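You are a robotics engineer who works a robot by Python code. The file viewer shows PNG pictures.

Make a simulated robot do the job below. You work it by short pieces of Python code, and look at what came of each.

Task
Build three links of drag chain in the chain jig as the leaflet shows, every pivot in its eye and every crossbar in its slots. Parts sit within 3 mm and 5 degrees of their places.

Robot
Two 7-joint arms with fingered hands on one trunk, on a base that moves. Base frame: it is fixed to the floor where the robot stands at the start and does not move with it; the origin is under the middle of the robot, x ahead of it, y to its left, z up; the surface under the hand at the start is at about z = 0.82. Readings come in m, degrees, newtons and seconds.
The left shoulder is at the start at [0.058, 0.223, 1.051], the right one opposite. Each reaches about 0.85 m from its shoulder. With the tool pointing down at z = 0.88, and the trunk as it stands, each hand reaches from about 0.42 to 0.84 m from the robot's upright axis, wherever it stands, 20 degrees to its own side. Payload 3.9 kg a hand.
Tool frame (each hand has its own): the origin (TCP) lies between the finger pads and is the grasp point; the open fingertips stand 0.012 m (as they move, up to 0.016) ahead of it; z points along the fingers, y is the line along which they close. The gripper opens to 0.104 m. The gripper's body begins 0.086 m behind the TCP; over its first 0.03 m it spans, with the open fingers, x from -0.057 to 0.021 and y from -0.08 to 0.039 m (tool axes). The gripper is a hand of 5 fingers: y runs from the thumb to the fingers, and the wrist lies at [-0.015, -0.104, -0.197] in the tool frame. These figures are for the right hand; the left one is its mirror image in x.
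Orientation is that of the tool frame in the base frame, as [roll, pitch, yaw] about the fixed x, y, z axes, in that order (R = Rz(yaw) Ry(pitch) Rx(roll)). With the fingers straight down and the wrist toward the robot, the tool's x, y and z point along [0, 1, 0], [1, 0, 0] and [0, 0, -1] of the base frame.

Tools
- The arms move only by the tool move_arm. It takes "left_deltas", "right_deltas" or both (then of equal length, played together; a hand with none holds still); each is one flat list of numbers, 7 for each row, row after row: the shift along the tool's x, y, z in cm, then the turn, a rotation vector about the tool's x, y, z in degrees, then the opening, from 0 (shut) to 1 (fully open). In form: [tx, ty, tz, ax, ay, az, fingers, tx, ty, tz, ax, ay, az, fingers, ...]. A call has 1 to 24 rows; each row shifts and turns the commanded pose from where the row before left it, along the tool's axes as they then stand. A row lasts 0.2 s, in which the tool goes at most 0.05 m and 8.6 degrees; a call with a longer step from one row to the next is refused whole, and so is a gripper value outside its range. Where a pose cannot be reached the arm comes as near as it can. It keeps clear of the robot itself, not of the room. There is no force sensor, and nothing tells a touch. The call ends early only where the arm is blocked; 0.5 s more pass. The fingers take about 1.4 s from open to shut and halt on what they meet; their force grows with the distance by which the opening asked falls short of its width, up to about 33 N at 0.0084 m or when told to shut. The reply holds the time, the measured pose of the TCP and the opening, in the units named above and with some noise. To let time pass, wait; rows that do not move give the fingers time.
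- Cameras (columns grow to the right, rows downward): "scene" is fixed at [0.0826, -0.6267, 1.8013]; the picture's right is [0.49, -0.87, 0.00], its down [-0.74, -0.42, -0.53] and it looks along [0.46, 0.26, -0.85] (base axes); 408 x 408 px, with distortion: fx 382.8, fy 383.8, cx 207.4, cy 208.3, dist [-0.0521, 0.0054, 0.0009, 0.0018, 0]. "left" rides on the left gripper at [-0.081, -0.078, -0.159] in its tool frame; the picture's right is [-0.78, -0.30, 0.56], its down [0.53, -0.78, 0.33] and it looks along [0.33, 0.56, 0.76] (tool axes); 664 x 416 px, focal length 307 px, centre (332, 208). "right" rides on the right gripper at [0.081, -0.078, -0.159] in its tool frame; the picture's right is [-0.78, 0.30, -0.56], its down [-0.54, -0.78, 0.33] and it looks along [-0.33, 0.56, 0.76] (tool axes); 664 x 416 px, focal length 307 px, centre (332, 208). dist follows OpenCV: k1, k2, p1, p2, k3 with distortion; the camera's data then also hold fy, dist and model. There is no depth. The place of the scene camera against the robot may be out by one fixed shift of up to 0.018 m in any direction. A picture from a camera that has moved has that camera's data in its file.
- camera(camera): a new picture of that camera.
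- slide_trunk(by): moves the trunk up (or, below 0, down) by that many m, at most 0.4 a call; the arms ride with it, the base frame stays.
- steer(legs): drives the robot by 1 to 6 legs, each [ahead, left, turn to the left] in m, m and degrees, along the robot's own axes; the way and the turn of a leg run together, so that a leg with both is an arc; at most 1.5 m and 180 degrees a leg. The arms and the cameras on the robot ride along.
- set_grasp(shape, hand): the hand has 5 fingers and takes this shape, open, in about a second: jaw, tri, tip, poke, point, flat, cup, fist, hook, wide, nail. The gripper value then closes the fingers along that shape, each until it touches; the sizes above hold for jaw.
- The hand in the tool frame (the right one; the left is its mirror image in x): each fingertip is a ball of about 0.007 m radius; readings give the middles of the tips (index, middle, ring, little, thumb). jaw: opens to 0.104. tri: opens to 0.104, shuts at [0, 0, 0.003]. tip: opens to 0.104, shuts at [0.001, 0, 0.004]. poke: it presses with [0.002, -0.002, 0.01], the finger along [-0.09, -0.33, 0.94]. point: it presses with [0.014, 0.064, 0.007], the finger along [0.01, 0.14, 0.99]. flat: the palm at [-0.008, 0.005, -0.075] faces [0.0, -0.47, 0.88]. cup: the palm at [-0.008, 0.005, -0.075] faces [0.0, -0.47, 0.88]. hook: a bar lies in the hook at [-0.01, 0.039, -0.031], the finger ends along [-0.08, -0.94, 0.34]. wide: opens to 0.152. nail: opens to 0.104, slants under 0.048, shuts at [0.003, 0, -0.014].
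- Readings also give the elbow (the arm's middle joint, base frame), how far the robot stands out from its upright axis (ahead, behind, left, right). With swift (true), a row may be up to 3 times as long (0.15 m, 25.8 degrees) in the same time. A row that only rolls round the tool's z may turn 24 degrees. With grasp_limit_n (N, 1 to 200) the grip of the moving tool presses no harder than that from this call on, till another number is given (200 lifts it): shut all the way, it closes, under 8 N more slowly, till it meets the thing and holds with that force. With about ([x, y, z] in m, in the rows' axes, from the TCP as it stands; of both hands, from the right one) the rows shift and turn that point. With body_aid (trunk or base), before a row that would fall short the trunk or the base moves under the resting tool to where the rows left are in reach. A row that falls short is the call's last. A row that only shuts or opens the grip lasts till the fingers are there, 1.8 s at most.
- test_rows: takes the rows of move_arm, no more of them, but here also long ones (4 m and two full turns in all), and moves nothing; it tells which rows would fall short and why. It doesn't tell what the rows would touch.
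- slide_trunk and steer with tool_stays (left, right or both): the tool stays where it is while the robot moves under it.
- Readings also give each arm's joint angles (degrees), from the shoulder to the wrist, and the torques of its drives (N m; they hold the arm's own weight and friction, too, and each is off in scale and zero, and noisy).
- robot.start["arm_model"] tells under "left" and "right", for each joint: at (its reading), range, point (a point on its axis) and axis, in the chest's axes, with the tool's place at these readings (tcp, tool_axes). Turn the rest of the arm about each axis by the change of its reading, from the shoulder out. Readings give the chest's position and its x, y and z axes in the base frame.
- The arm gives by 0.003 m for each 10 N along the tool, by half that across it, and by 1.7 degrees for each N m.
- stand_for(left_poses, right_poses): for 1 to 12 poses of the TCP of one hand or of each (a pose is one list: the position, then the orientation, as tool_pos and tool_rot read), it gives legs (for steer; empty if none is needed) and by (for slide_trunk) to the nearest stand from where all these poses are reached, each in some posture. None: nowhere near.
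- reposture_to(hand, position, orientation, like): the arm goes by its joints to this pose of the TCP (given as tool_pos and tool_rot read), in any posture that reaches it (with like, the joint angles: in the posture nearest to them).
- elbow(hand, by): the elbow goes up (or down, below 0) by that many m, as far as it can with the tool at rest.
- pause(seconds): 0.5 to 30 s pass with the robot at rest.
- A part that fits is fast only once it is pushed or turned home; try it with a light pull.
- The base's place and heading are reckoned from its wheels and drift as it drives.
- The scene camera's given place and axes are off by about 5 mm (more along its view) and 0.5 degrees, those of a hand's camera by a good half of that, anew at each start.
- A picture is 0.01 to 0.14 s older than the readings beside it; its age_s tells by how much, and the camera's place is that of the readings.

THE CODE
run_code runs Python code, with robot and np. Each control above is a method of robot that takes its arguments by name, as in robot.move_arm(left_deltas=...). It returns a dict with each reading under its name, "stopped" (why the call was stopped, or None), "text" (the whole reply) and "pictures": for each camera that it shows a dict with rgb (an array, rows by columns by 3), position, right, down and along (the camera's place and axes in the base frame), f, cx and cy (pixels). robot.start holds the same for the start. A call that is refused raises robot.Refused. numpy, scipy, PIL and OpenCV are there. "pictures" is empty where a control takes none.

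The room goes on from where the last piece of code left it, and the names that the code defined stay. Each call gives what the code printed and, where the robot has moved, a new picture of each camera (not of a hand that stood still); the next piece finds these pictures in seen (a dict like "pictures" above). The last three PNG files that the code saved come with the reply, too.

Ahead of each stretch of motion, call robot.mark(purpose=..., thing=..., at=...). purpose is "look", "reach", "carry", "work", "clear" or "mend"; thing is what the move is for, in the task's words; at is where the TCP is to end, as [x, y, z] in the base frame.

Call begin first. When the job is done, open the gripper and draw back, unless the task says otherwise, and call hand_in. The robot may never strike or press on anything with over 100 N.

Request:
begin()

```text
The code runs in /workdir/runs/start0.
t: 0.0
left_tool_pos: [0.5022, -0.0498, 1.1118]
left_tool_rot: [-179.8, -0.1, 90.0]
left_finger_gap: 0.1037
left_shape: jaw
left_fingertips: [[-0.0056, 0.0574, 0.0023], [0.0109, 0.0595, 0.0046], [0.0282, 0.0601, -0.0002], [0.0431, 0.0572, -0.0189], [-0.0005, -0.0578, 0.002]]
left_joint angles: [114.1, 2.5, -58.5, 83.7, 61.6, -115.0, 68.4]
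left_joint torques: [16.6, -0.11, 3.82, -0.01, -0.67, 0.41, -0.09]
left_elbow: [0.3717, 0.2216, 1.1401]
right_tool_pos: [0.3612, -0.3853, 1.1497]
right_tool_rot: [-179.9, -0.1, 89.9]
right_finger_gap: 0.1033
right_shape: jaw
right_fingertips: [[0.0058, 0.0578, 0.0042], [-0.0107, 0.059, 0.0043], [-0.0285, 0.0597, -0.0002], [-0.0433, 0.0571, -0.0194], [0.0004, -0.0588, 0.0019]]
right_joint angles: [28.8, 113.4, 24.1, 109.3, 112.5, -87.2, 27.1]
right_joint torques: [4.11, 11.33, 5.3, -4.07, -0.29, 0.68, 0.08]
right_elbow: [0.029, -0.5209, 1.1872]
trunk travel left (down, up): [-0.175, 0.216]
robot x, y, heading: [0.0055, 0.0024, 0.0]
stands out: [0.578, 0.424, 0.288, 0.6]
chest position: [0.0193, -0.0029, 1.0561]
chest axes: [[0.9859, 0.0004, -0.1676], [0.0, 1.0, 0.0021], [0.1676, -0.0021, 0.9859]]
at 0 s; pictures: scene, right, left
```

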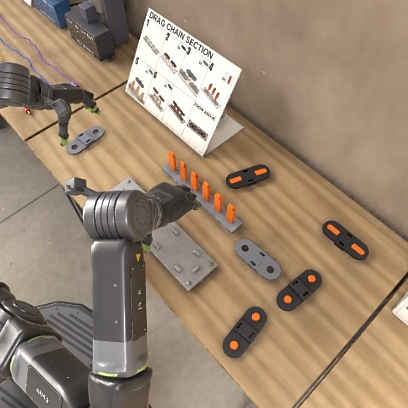

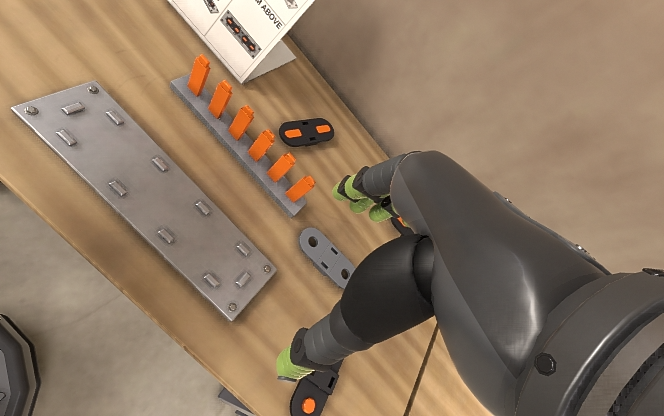

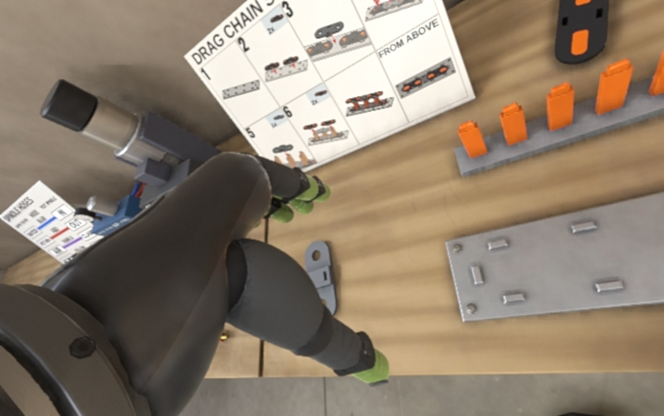

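```python
from PIL import Image
import cv2, json
print(robot.start.keys())
P=robot.start['pictures']
for k,v in P.items():
    print(k,{a:(b if a!='rgb' else b.shape) for a,b in v.items()})
def save(img,name,crop=None,s=3):
    if crop: img=img[crop[1]:crop[3],crop[0]:crop[2]]
    im=cv2.resize(img,None,fx=s,fy=s,interpolation=cv2.INTER_CUBIC)
    Image.fromarray(im).save(name)
save(P['scene']['rgb'],'s.png',s=3)
save(P['left']['rgb'],'l.png',(170,0,490,190),s=5)
save(P['right']['rgb'],'r.png',(0,0,420,416),s=3)
print(robot.start['arm_model'])
```

```text
dict_keys(['stopped', 'text', 't', 'left_tool_pos', 'left_tool_rot', 'left_finger_gap', 'left_shape', 'left_fingertips', 'left_joint angles', 'left_joint torques', 'left_elbow', 'right_tool_pos', 'right_tool_rot', 'right_finger_gap', 'right_shape', 'right_fingertips', 'right_joint angles', 'right_joint torques', 'right_elbow', 'trunk travel left (down, up)', 'robot x, y, heading', 'stands out', 'chest position', 'chest axes', 'pictures', 'arm_model'])
scene {'position': array([ 0.0826, -0.6267,  1.8013]), 'right': array([ 0.4907, -0.8713,  0.    ]), 'down': array([-0.7409, -0.4173, -0.5262]), 'along': array([ 0.4585,  0.2582, -0.8503]), 'f': 382.8, 'cx': 207.4, 'cy': 208.3, 'fy': 383.8, 'dist': array([-0.0521,  0.0054,  0.0009,  0.0018,  0.    ]), 'model': 'radial', 'age_s': 0.028, 'rgb': (408, 408, 3)}
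right {'position': array([ 0.2832, -0.3061,  1.3081]), 'right': array([ 0.2963, -0.7773,  0.555 ]), 'down': array([-0.7777, -0.5337, -0.3323]), 'along': array([ 0.5546, -0.3332, -0.7626]), 'f': 306.9, 'cx': 332.0, 'cy': 208.0, 'age_s': 0.027, 'rgb': (416, 664, 3)}
left {'position': array([ 0.4246, -0.1302,  1.2697]), 'right': array([-0.2967, -0.7756, -0.557 ]), 'down': array([-0.7785,  0.5344, -0.3294]), 'along': array([ 0.5532,  0.3359, -0.7624]), 'f': 306.9, 'cx': 332.0, 'cy': 208.0, 'age_s': 0.052, 'rgb': (416, 664, 3)}
{'left': {'at': [114.1, 2.55, -58.55, 83.66, 61.6, -114.98, 68.38], 'range': [[-66.0, 170.0], [-23.0, 147.0], [-147.0, 147.0], [2.0, 144.0], [-164.0, 164.0], [-115.0, 115.0], [-172.0, 172.0]], 'point': [[0.0388, 0.1557, 0.0002], [0.0388, 0.2253, 0.0], [0.1284, 0.2297, 0.0402], [0.3339, 0.223, 0.1438], [0.3449, 0.1444, 0.2027], [0.3289, -0.0286, 0.3128], [0.3689, -0.0287, 0.275]], 'axis': [[-0.0004, -1.0, 0.0021], [-0.4094, 0.002, 0.9124], [-0.9115, -0.045, -0.4089], [0.3702, -0.523, -0.7677], [0.0775, 0.841, -0.5355], [-0.6382, -0.3708, -0.6747], [-0.727, 0.0021, 0.6866]], 'slides': [False, False, False, False, False, False, False], 'tcp': [0.4649, -0.0441, 0.1359], 'tool_axes': [[-0.0003, 1.0, -0.0033], [0.9859, 0.0008, 0.1674], [0.1674, -0.0032, -0.9859]]}, 'right': {'at': [28.83, 113.37, 24.15, 109.26, 112.49, -87.18, 27.12], 'range': [[-66.0, 170.0], [-23.0, 147.0], [-147.0, 147.0], [2.0, 144.0], [-164.0, 164.0], [-115.0, 115.0], [-172.0, 172.0]], 'point': [[0.0387, -0.1513, 0.0008], [0.0387, -0.2208, 0.0009], [0.0198, -0.311, 0.0353], [-0.0119, -0.518, 0.1307], [0.0511, -0.49, 0.2015], [0.184, -0.3961, 0.3272], [0.224, -0.3962, 0.2894]], 'axis': [[-0.0004, -1.0, 0.0021], [-0.8755, -0.0007, -0.4832], [-0.192, -0.9171, 0.3492], [-0.7627, 0.3634, 0.5349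], [0.6463, 0.457, 0.6111], [0.3125, -0.8891, 0.3344], [0.7271, -0.0026, -0.6865]], 'slides': [False, False, False, False, False, False, False], 'tcp': [0.3201, -0.3817, 0.1502], 'tool_axes': [[0.0005, 1.0, -0.0032], [0.9859, 0.0, 0.1676], [0.1676, -0.0032, -0.9859]]}}
at 0 s; pictures: s.png, l.png, r.png
```

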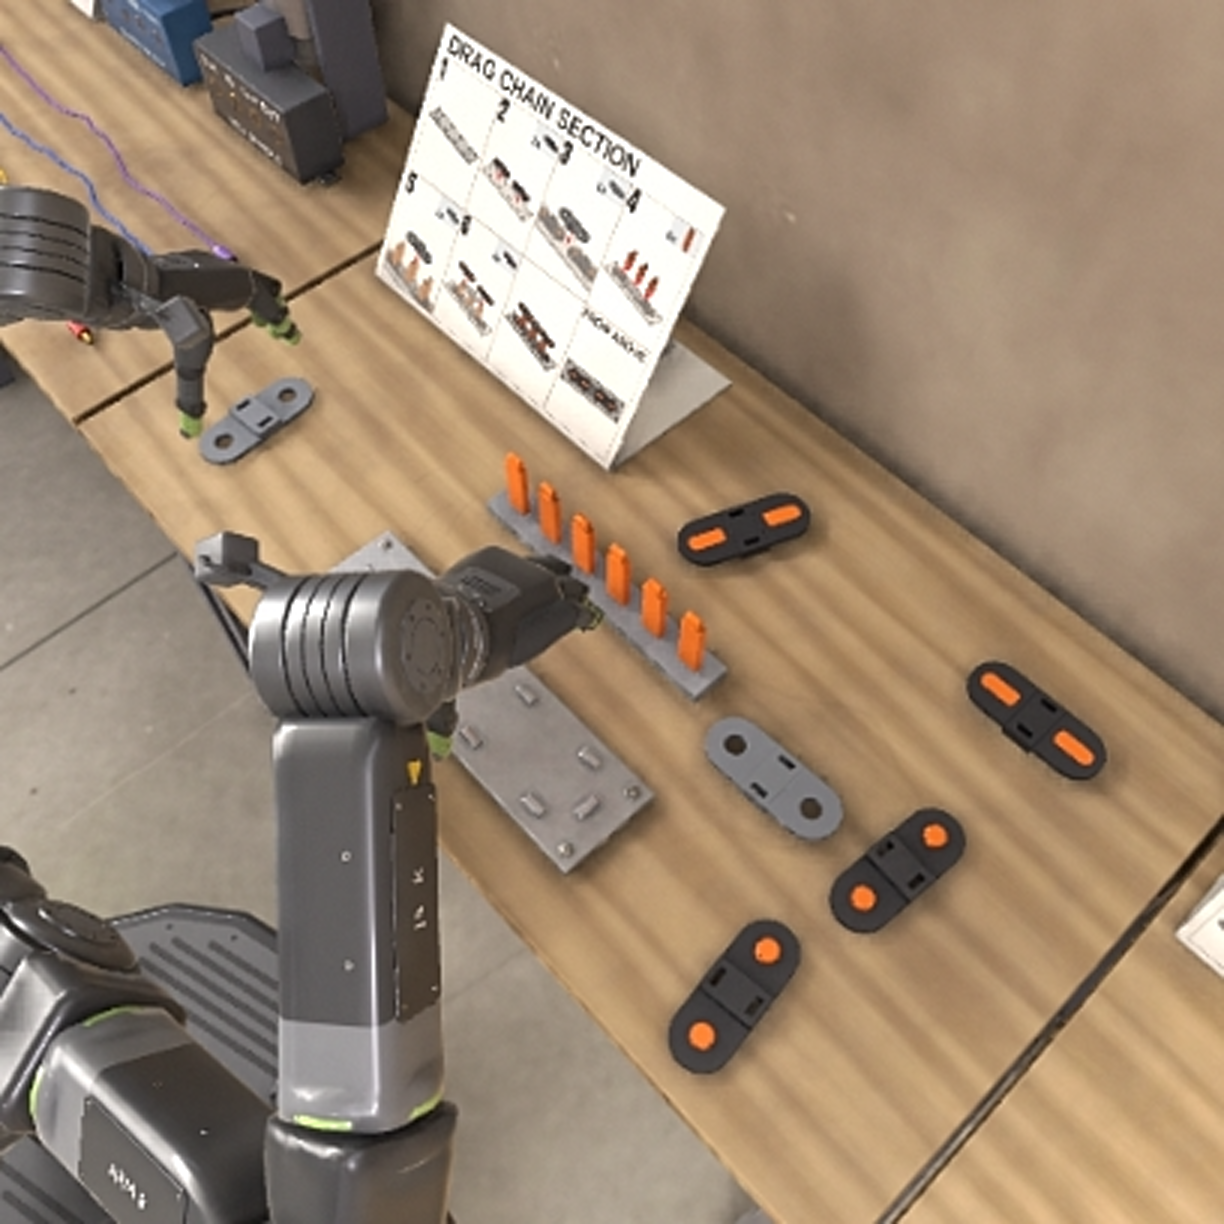

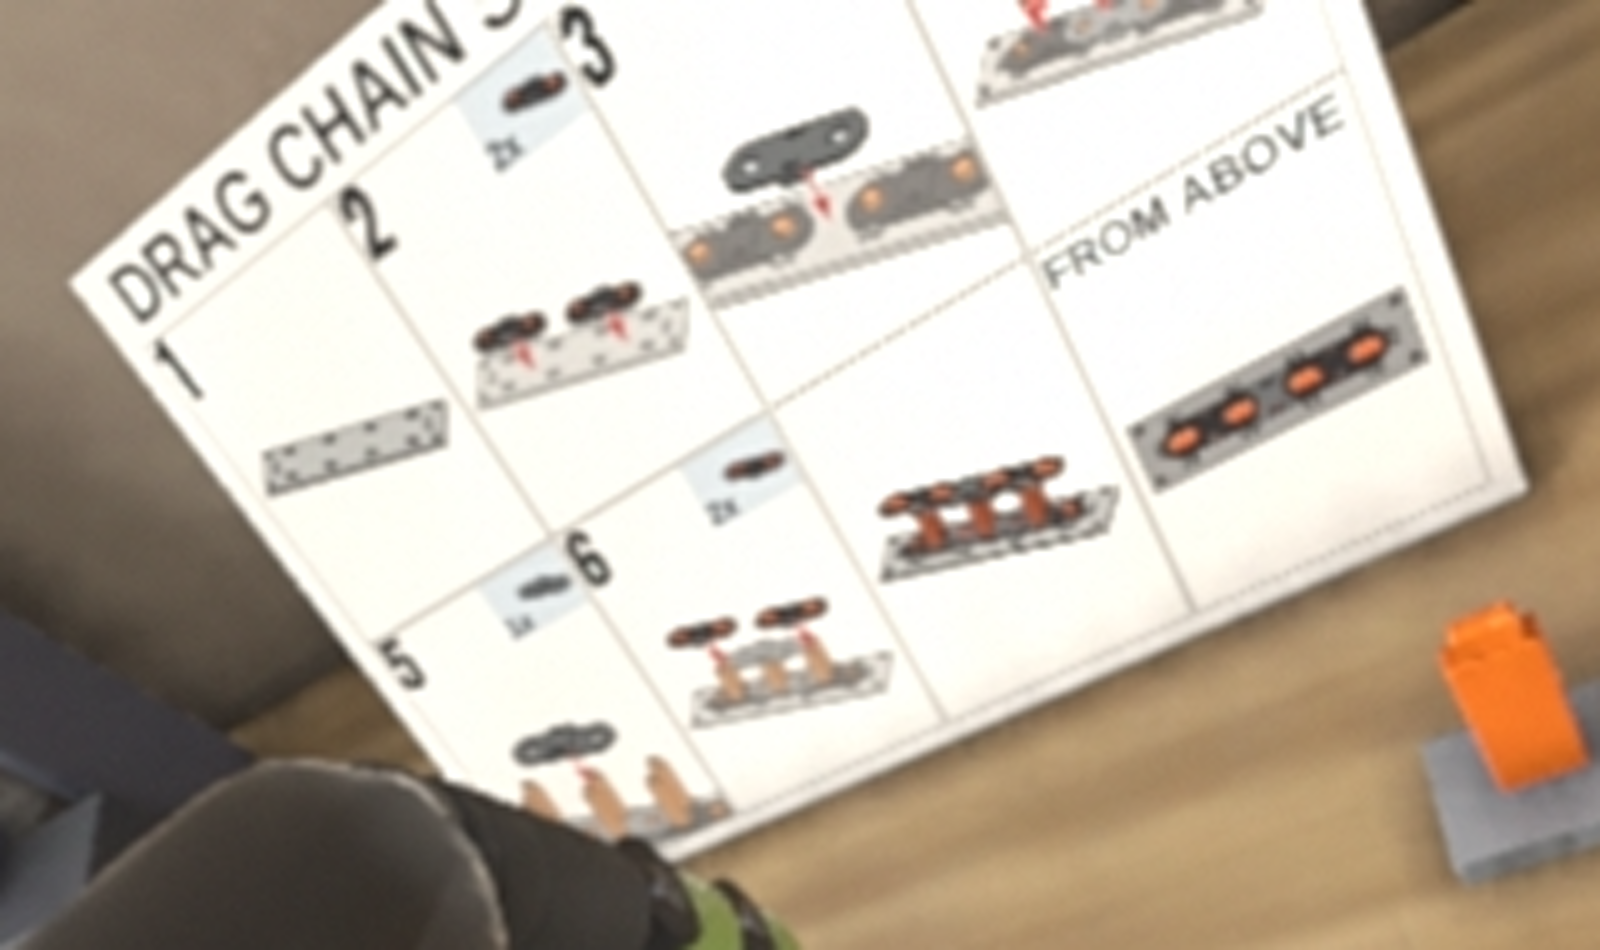

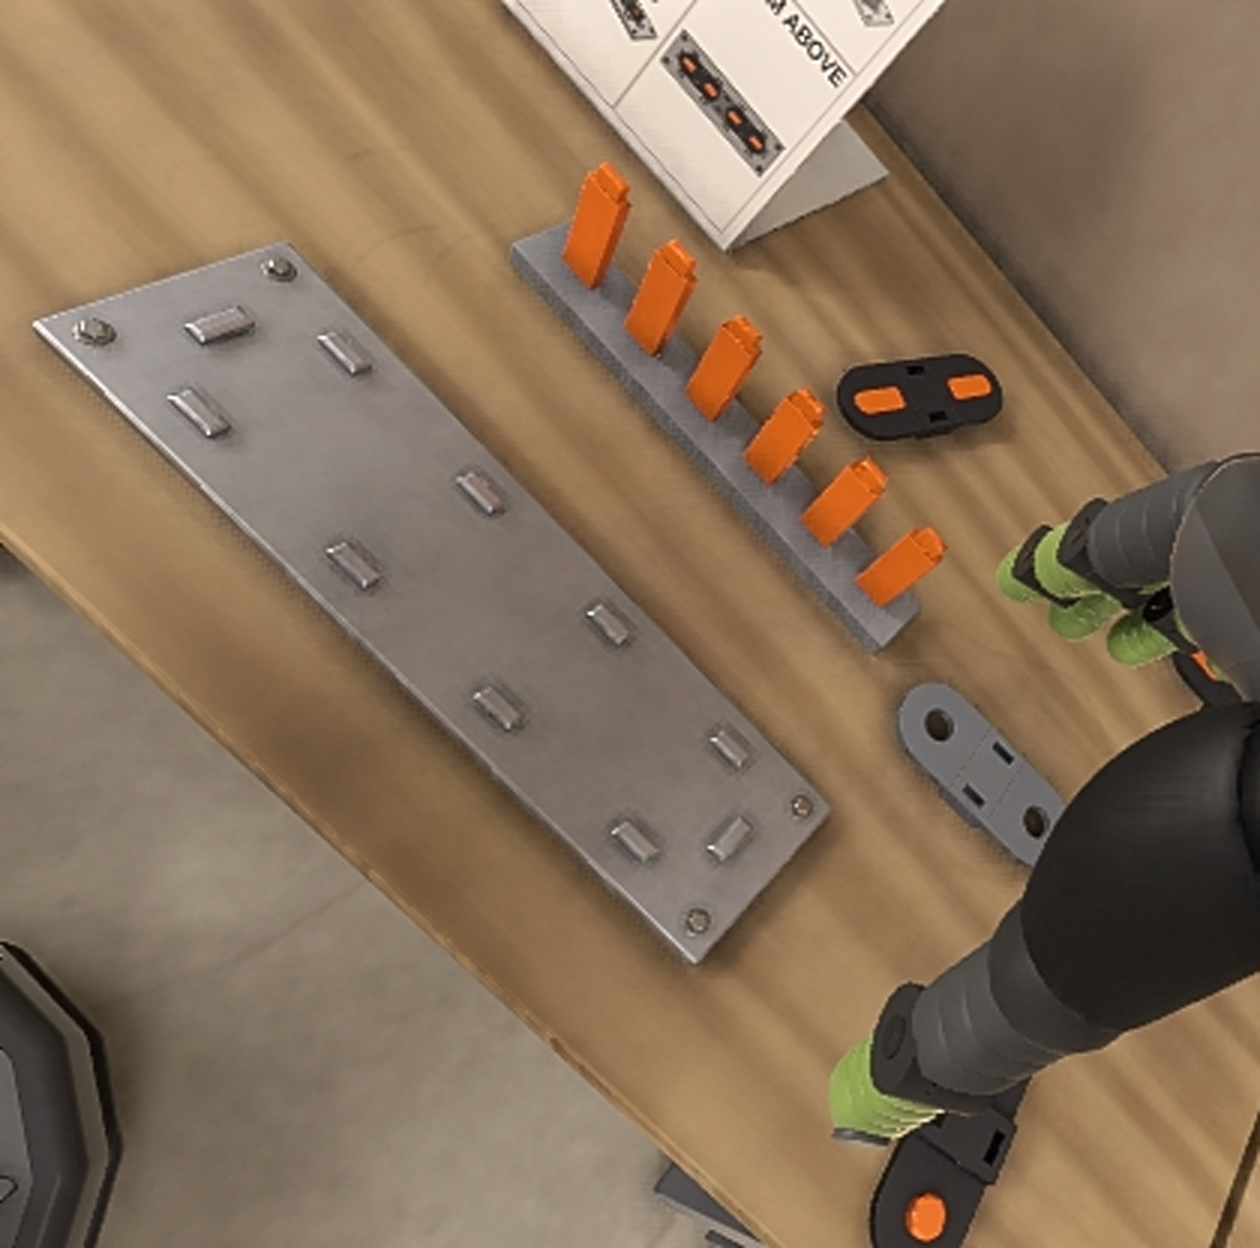

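```python
from scipy.spatial.transform import Rotation as Rot
from scipy.optimize import least_squares
def grab(cam,n=6):
    ims=[];poss=[];Rs=[]
    for i in range(n):
        r=robot.camera(camera=cam); p=r['pictures'][cam]
        ims.append(p['rgb'].astype(np.float32)); poss.append(p['position']); Rs.append([p['right'],p['down'],p['along']])
    q=dict(p); q['rgb']=np.clip(np.mean(ims,0)+.5,0,255).astype(np.uint8); q['position']=np.mean(poss,0)
    R=np.mean(Rs,0); U,S,Vt=np.linalg.svd(R); R=U@Vt
    q['right'],q['down'],q['along']=R; q['reading']={k:v for k,v in r.items() if k not in('pictures','text')}
    return q
def proj(c,X):
    X=np.asarray(X,float); d=X-c['position']
    z=d@c['along']; x=d@c['right']/z; y=d@c['down']/z
    if 'dist' in c:
        k1,k2,p1,p2,k3=c['dist']; r2=x*x+y*y; g=1+k1*r2+k2*r2*r2+k3*r2**3
        x,y=x*g+2*p1*x*y+p2*(r2+2*x*x), y*g+p1*(r2+2*y*y)+2*p2*x*y
    return np.stack([c['cx']+c['f']*x,c['cy']+c.get('fy',c['f'])*y],-1)
def ray(c,uv):
    u,v=uv
    if 'dist' in c:
        K=np.array([[c['f'],0,c['cx']],[0,c['fy'],c['cy']],[0,0,1]])
        x,y=cv2.undistortPoints(np.array([[[u,v]]],float),K,np.array(c['dist'])).ravel()
    else: x,y=(u-c['cx'])/c['f'],(v-c['cy'])/c['f']
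    d=c['along']+x*c['right']+y*c['down']; return d/np.linalg.norm(d)
def onz(c,uv,z):
    d=ray(c,uv); return c['position']+d*(z-c['position'][2])/d[2]
def tri(obs):
    A=np.zeros((3,3));b=np.zeros(3)
    for c,uv in obs:
        d=ray(c,uv);M=np.eye(3)-np.outer(d,d);A+=M;b+=M@c['position']
    X=np.linalg.solve(A,b)
    return X,[np.round(proj(c,X)-uv,2) for c,uv in obs]
def ortho(c,z,x0,x1,y0,y1,res=0.0005,grid=0.01):
    # picture: up=+x, right=-y
    xs=np.arange(x1,x0,-res);ys=np.arange(y1,y0,-res)
    Y,X=np.meshgrid(ys,xs); uv=proj(c,np.stack([X,Y,np.full_like(X,z)],-1)).astype(np.float32)
    im=cv2.remap(c['rgb'],uv[...,0],uv[...,1],cv2.INTER_CUBIC)
    if grid:
        for x in np.arange(np.ceil(x0/grid)*grid,x1,grid):
            r=int(round((x1-x)/res)); cv2.line(im,(0,r),(8,r),(255,255,0),1); cv2.putText(im,'%.3f'%x,(10,r+4),0,0.4,(255,255,0),1)
        for y in np.arange(np.ceil(y0/grid)*grid,y1,grid):
            r=int(round((y1-y)/res)); cv2.line(im,(r,0),(r,8),(255,255,0),1); cv2.putText(im,'%.2f'%y,(r-18,20),0,0.4,(255,255,0),1)
    return im
S0=grab('scene',10);R0=grab('right',10);L0=grab('left',10)
print(R0['reading'])
for n,c in (('s',S0),('r',R0),('l',L0)):
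    Image.fromarray(ortho(c,0.82,0.28,0.80,-0.75,0.25,res=0.0007,grid=0.05)).save(n+'.png')
```

```text
{'stopped': None, 'taken': ''}
at 0 s; pictures: s.png, r.png, l.png
```

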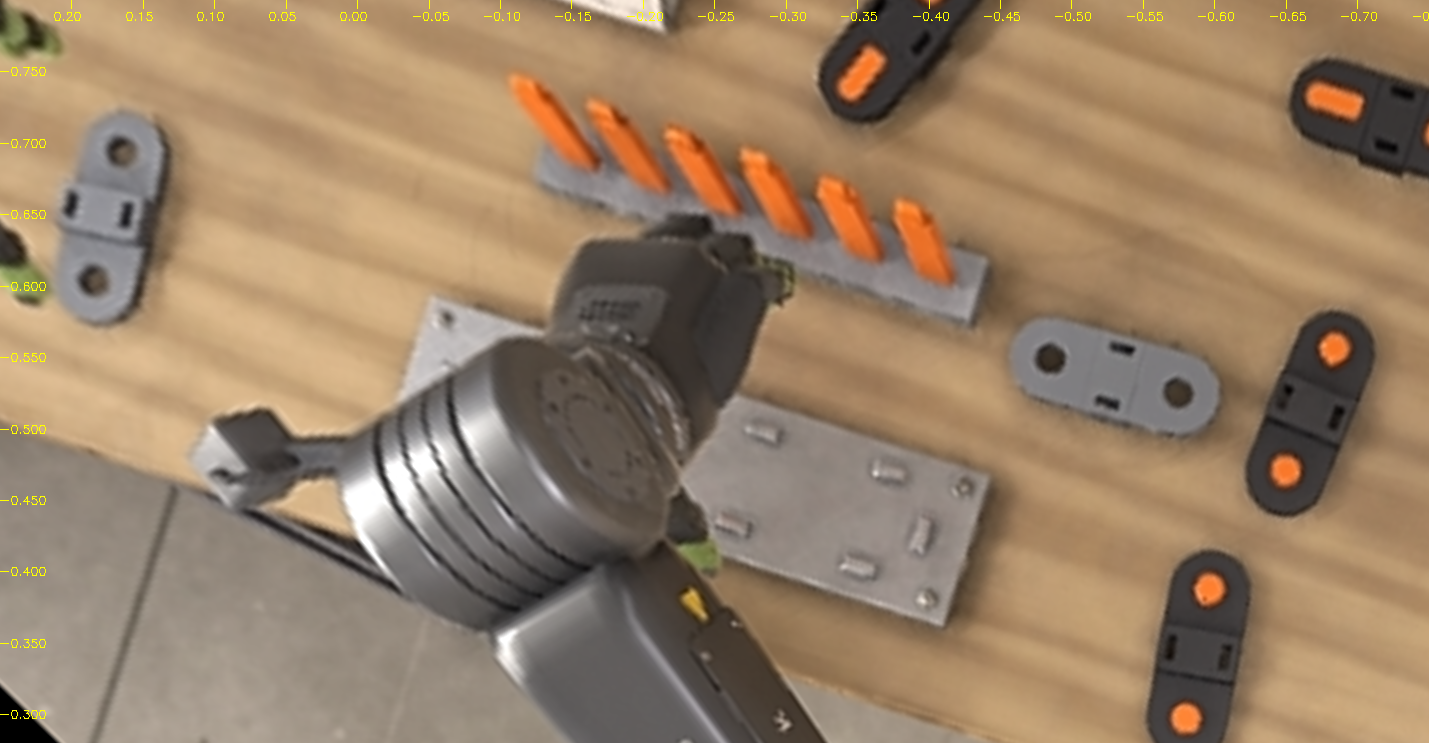

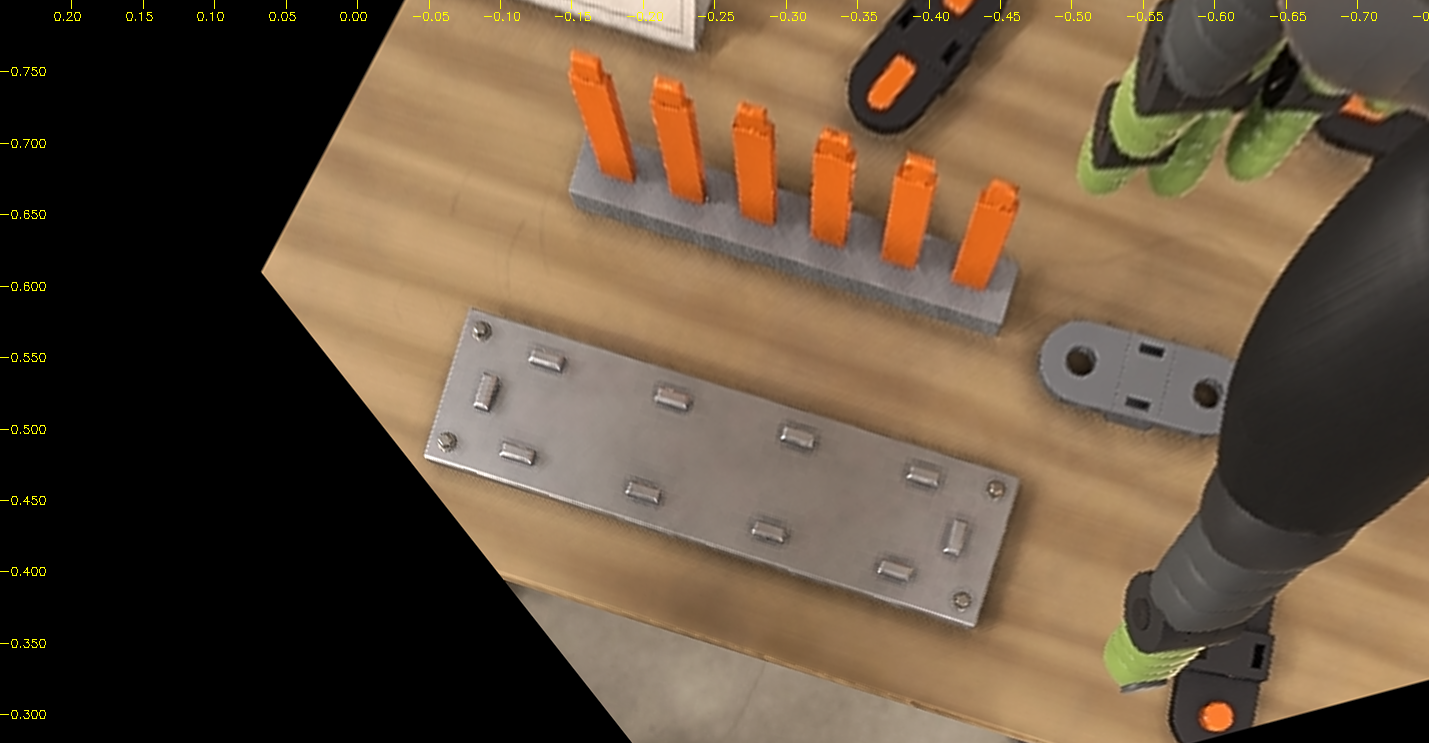

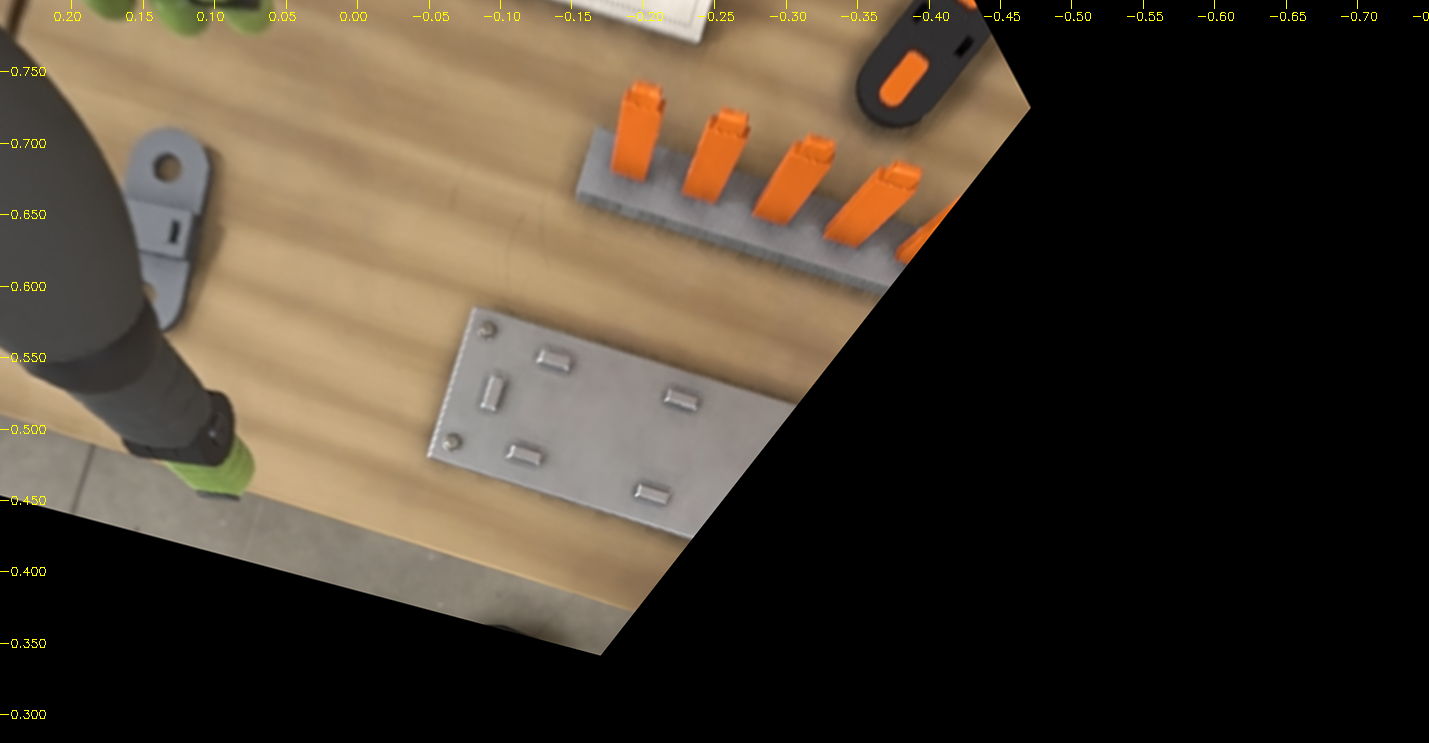

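```python
def warp(img,pts,w,h):
    H=cv2.getPerspectiveTransform(np.float32(pts),np.float32([[0,0],[w,0],[w,h],[0,h]]))
    return cv2.warpPerspective(img,H,(w,h),flags=cv2.INTER_LANCZOS4)
Image.fromarray(warp(L0['rgb'],[(183.5,56),(412,-95),(475.5,98),(292,177)],1500,1050)).save('l.png')
Image.fromarray(warp(S0['rgb'],[(149,7.5),(241.5,69),(203,155.5),(124.5,90.5)],1200,850)).save('s.png')
save(S0['rgb'],'s2.png',(210,150,380,370),s=6)
```

```text
at 0 s; pictures: l.png, s.png, s2.png
```

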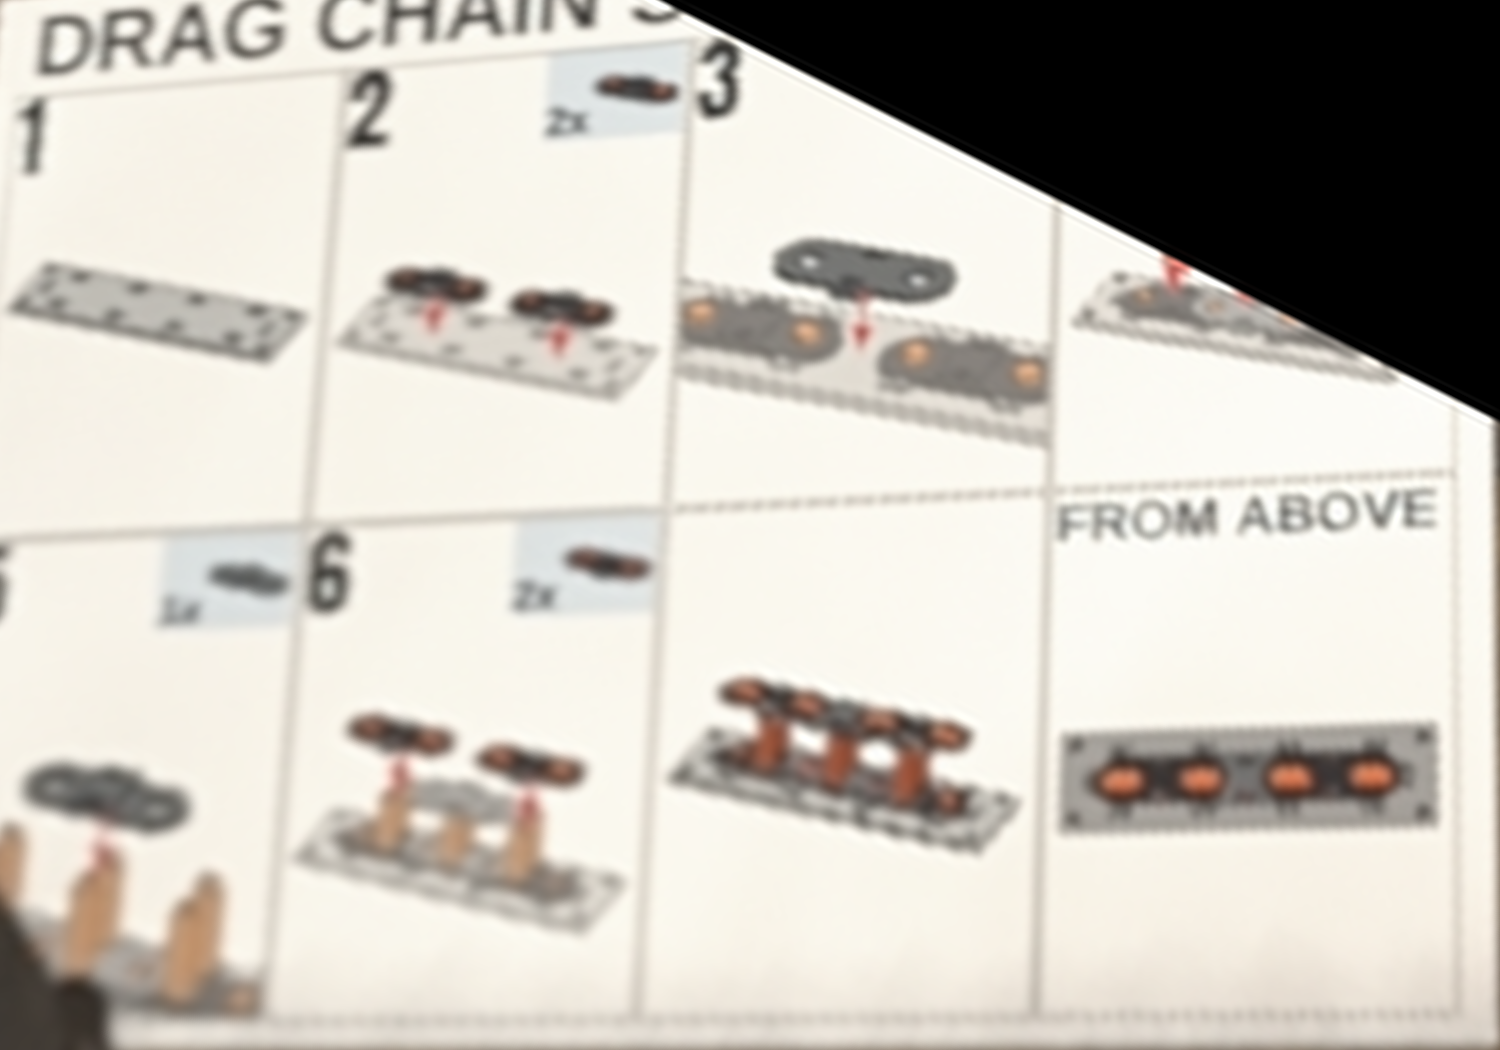

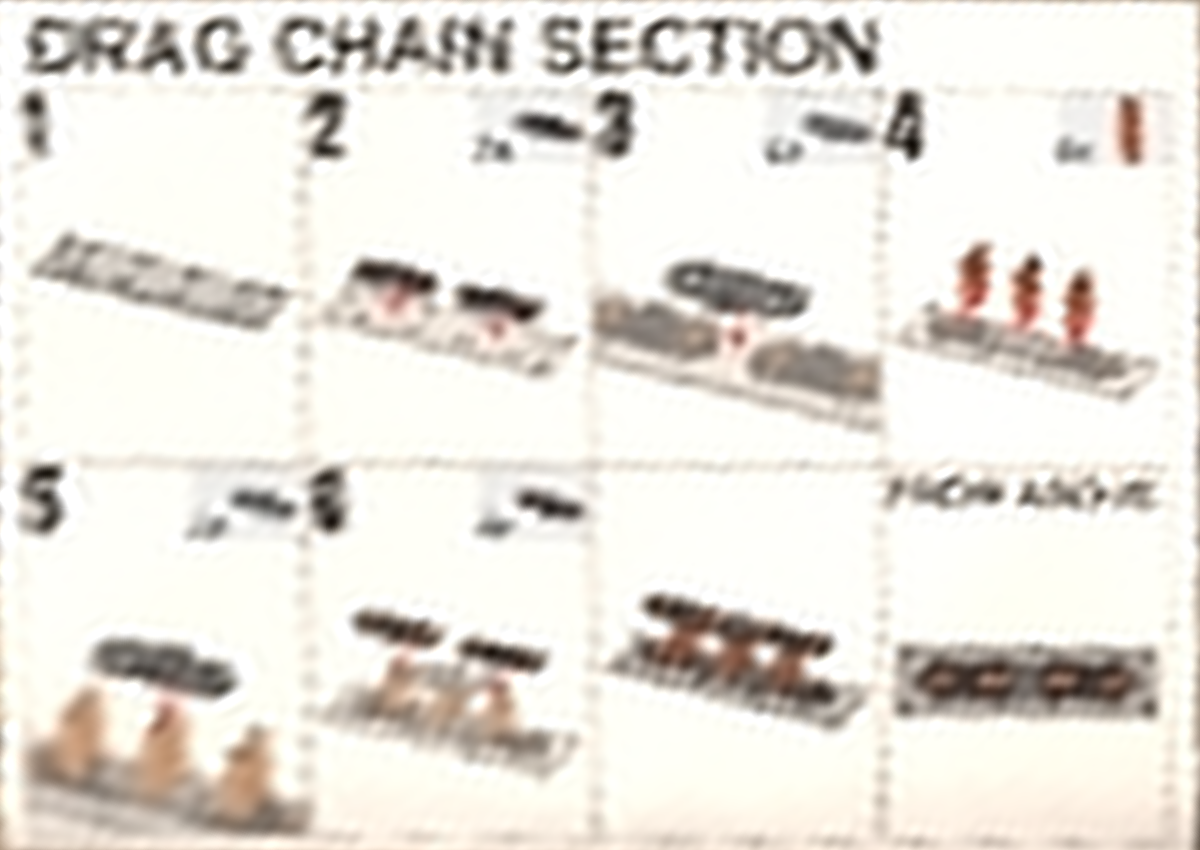

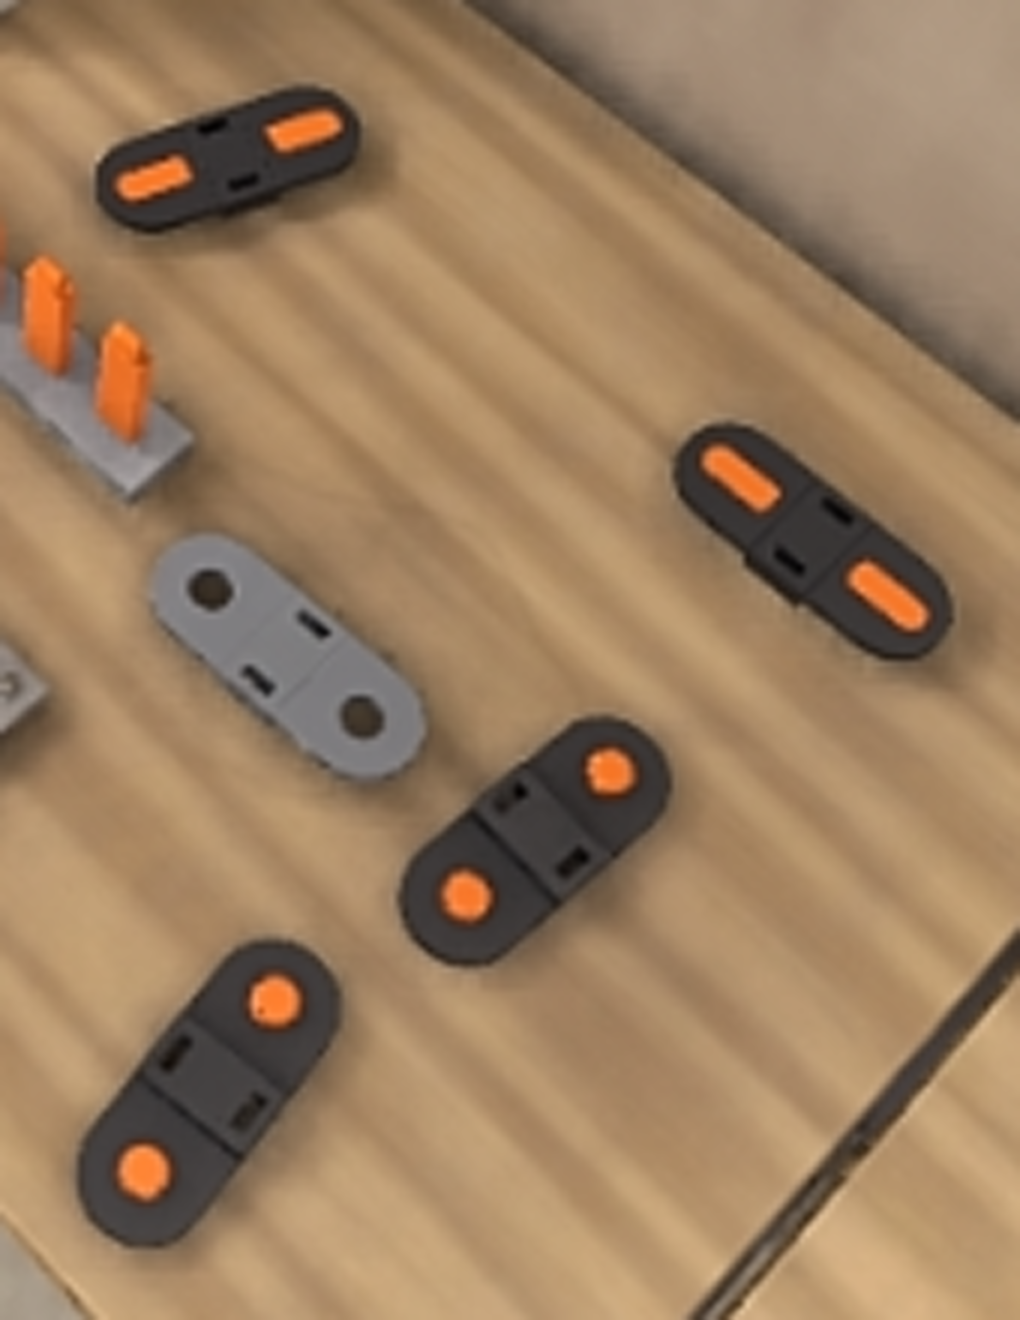

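```python
def zoom(c,crop,s=8,ticks=10,gamma=1.0):
    x0,y0,x1,y1=crop
    M=np.array([[s,0,-(x0-0.5)*s-0.5],[0,s,-(y0-0.5)*s-0.5]],float)
    im=cv2.warpAffine(c['rgb'],M,((x1-x0)*s,(y1-y0)*s),flags=cv2.INTER_CUBIC)
    if gamma!=1: im=(255*(im/255.)**gamma).astype(np.uint8)
    f=lambda uv:(np.asarray(uv)-[x0-0.5,y0-0.5])*s-0.5
    if ticks:
        for u in range(-(-x0//ticks)*ticks,x1,ticks):
            a=int(round(f([u,0])[0])); cv2.line(im,(a,0),(a,8),(0,255,255),1); cv2.putText(im,str(u),(a-12,20),0,0.4,(0,255,255),1)
        for v in range(-(-y0//ticks)*ticks,y1,ticks):
            a=int(round(f([0,v])[1])); cv2.line(im,(0,a),(8,a),(0,255,255),1); cv2.putText(im,str(v),(10,a+4),0,0.4,(0,255,255),1)
    return im,f
def sv(im,n): Image.fromarray(im).save(n)
sv(zoom(R0,(160,45,345,225),7)[0],'r.png')
sv(zoom(L0,(440,0,664,185),6)[0],'l.png')
sv(zoom(R0,(170,190,370,416),6,gamma=0.7)[0],'r2.png')
```

```text
at 0 s; pictures: r.png, l.png, r2.png
```

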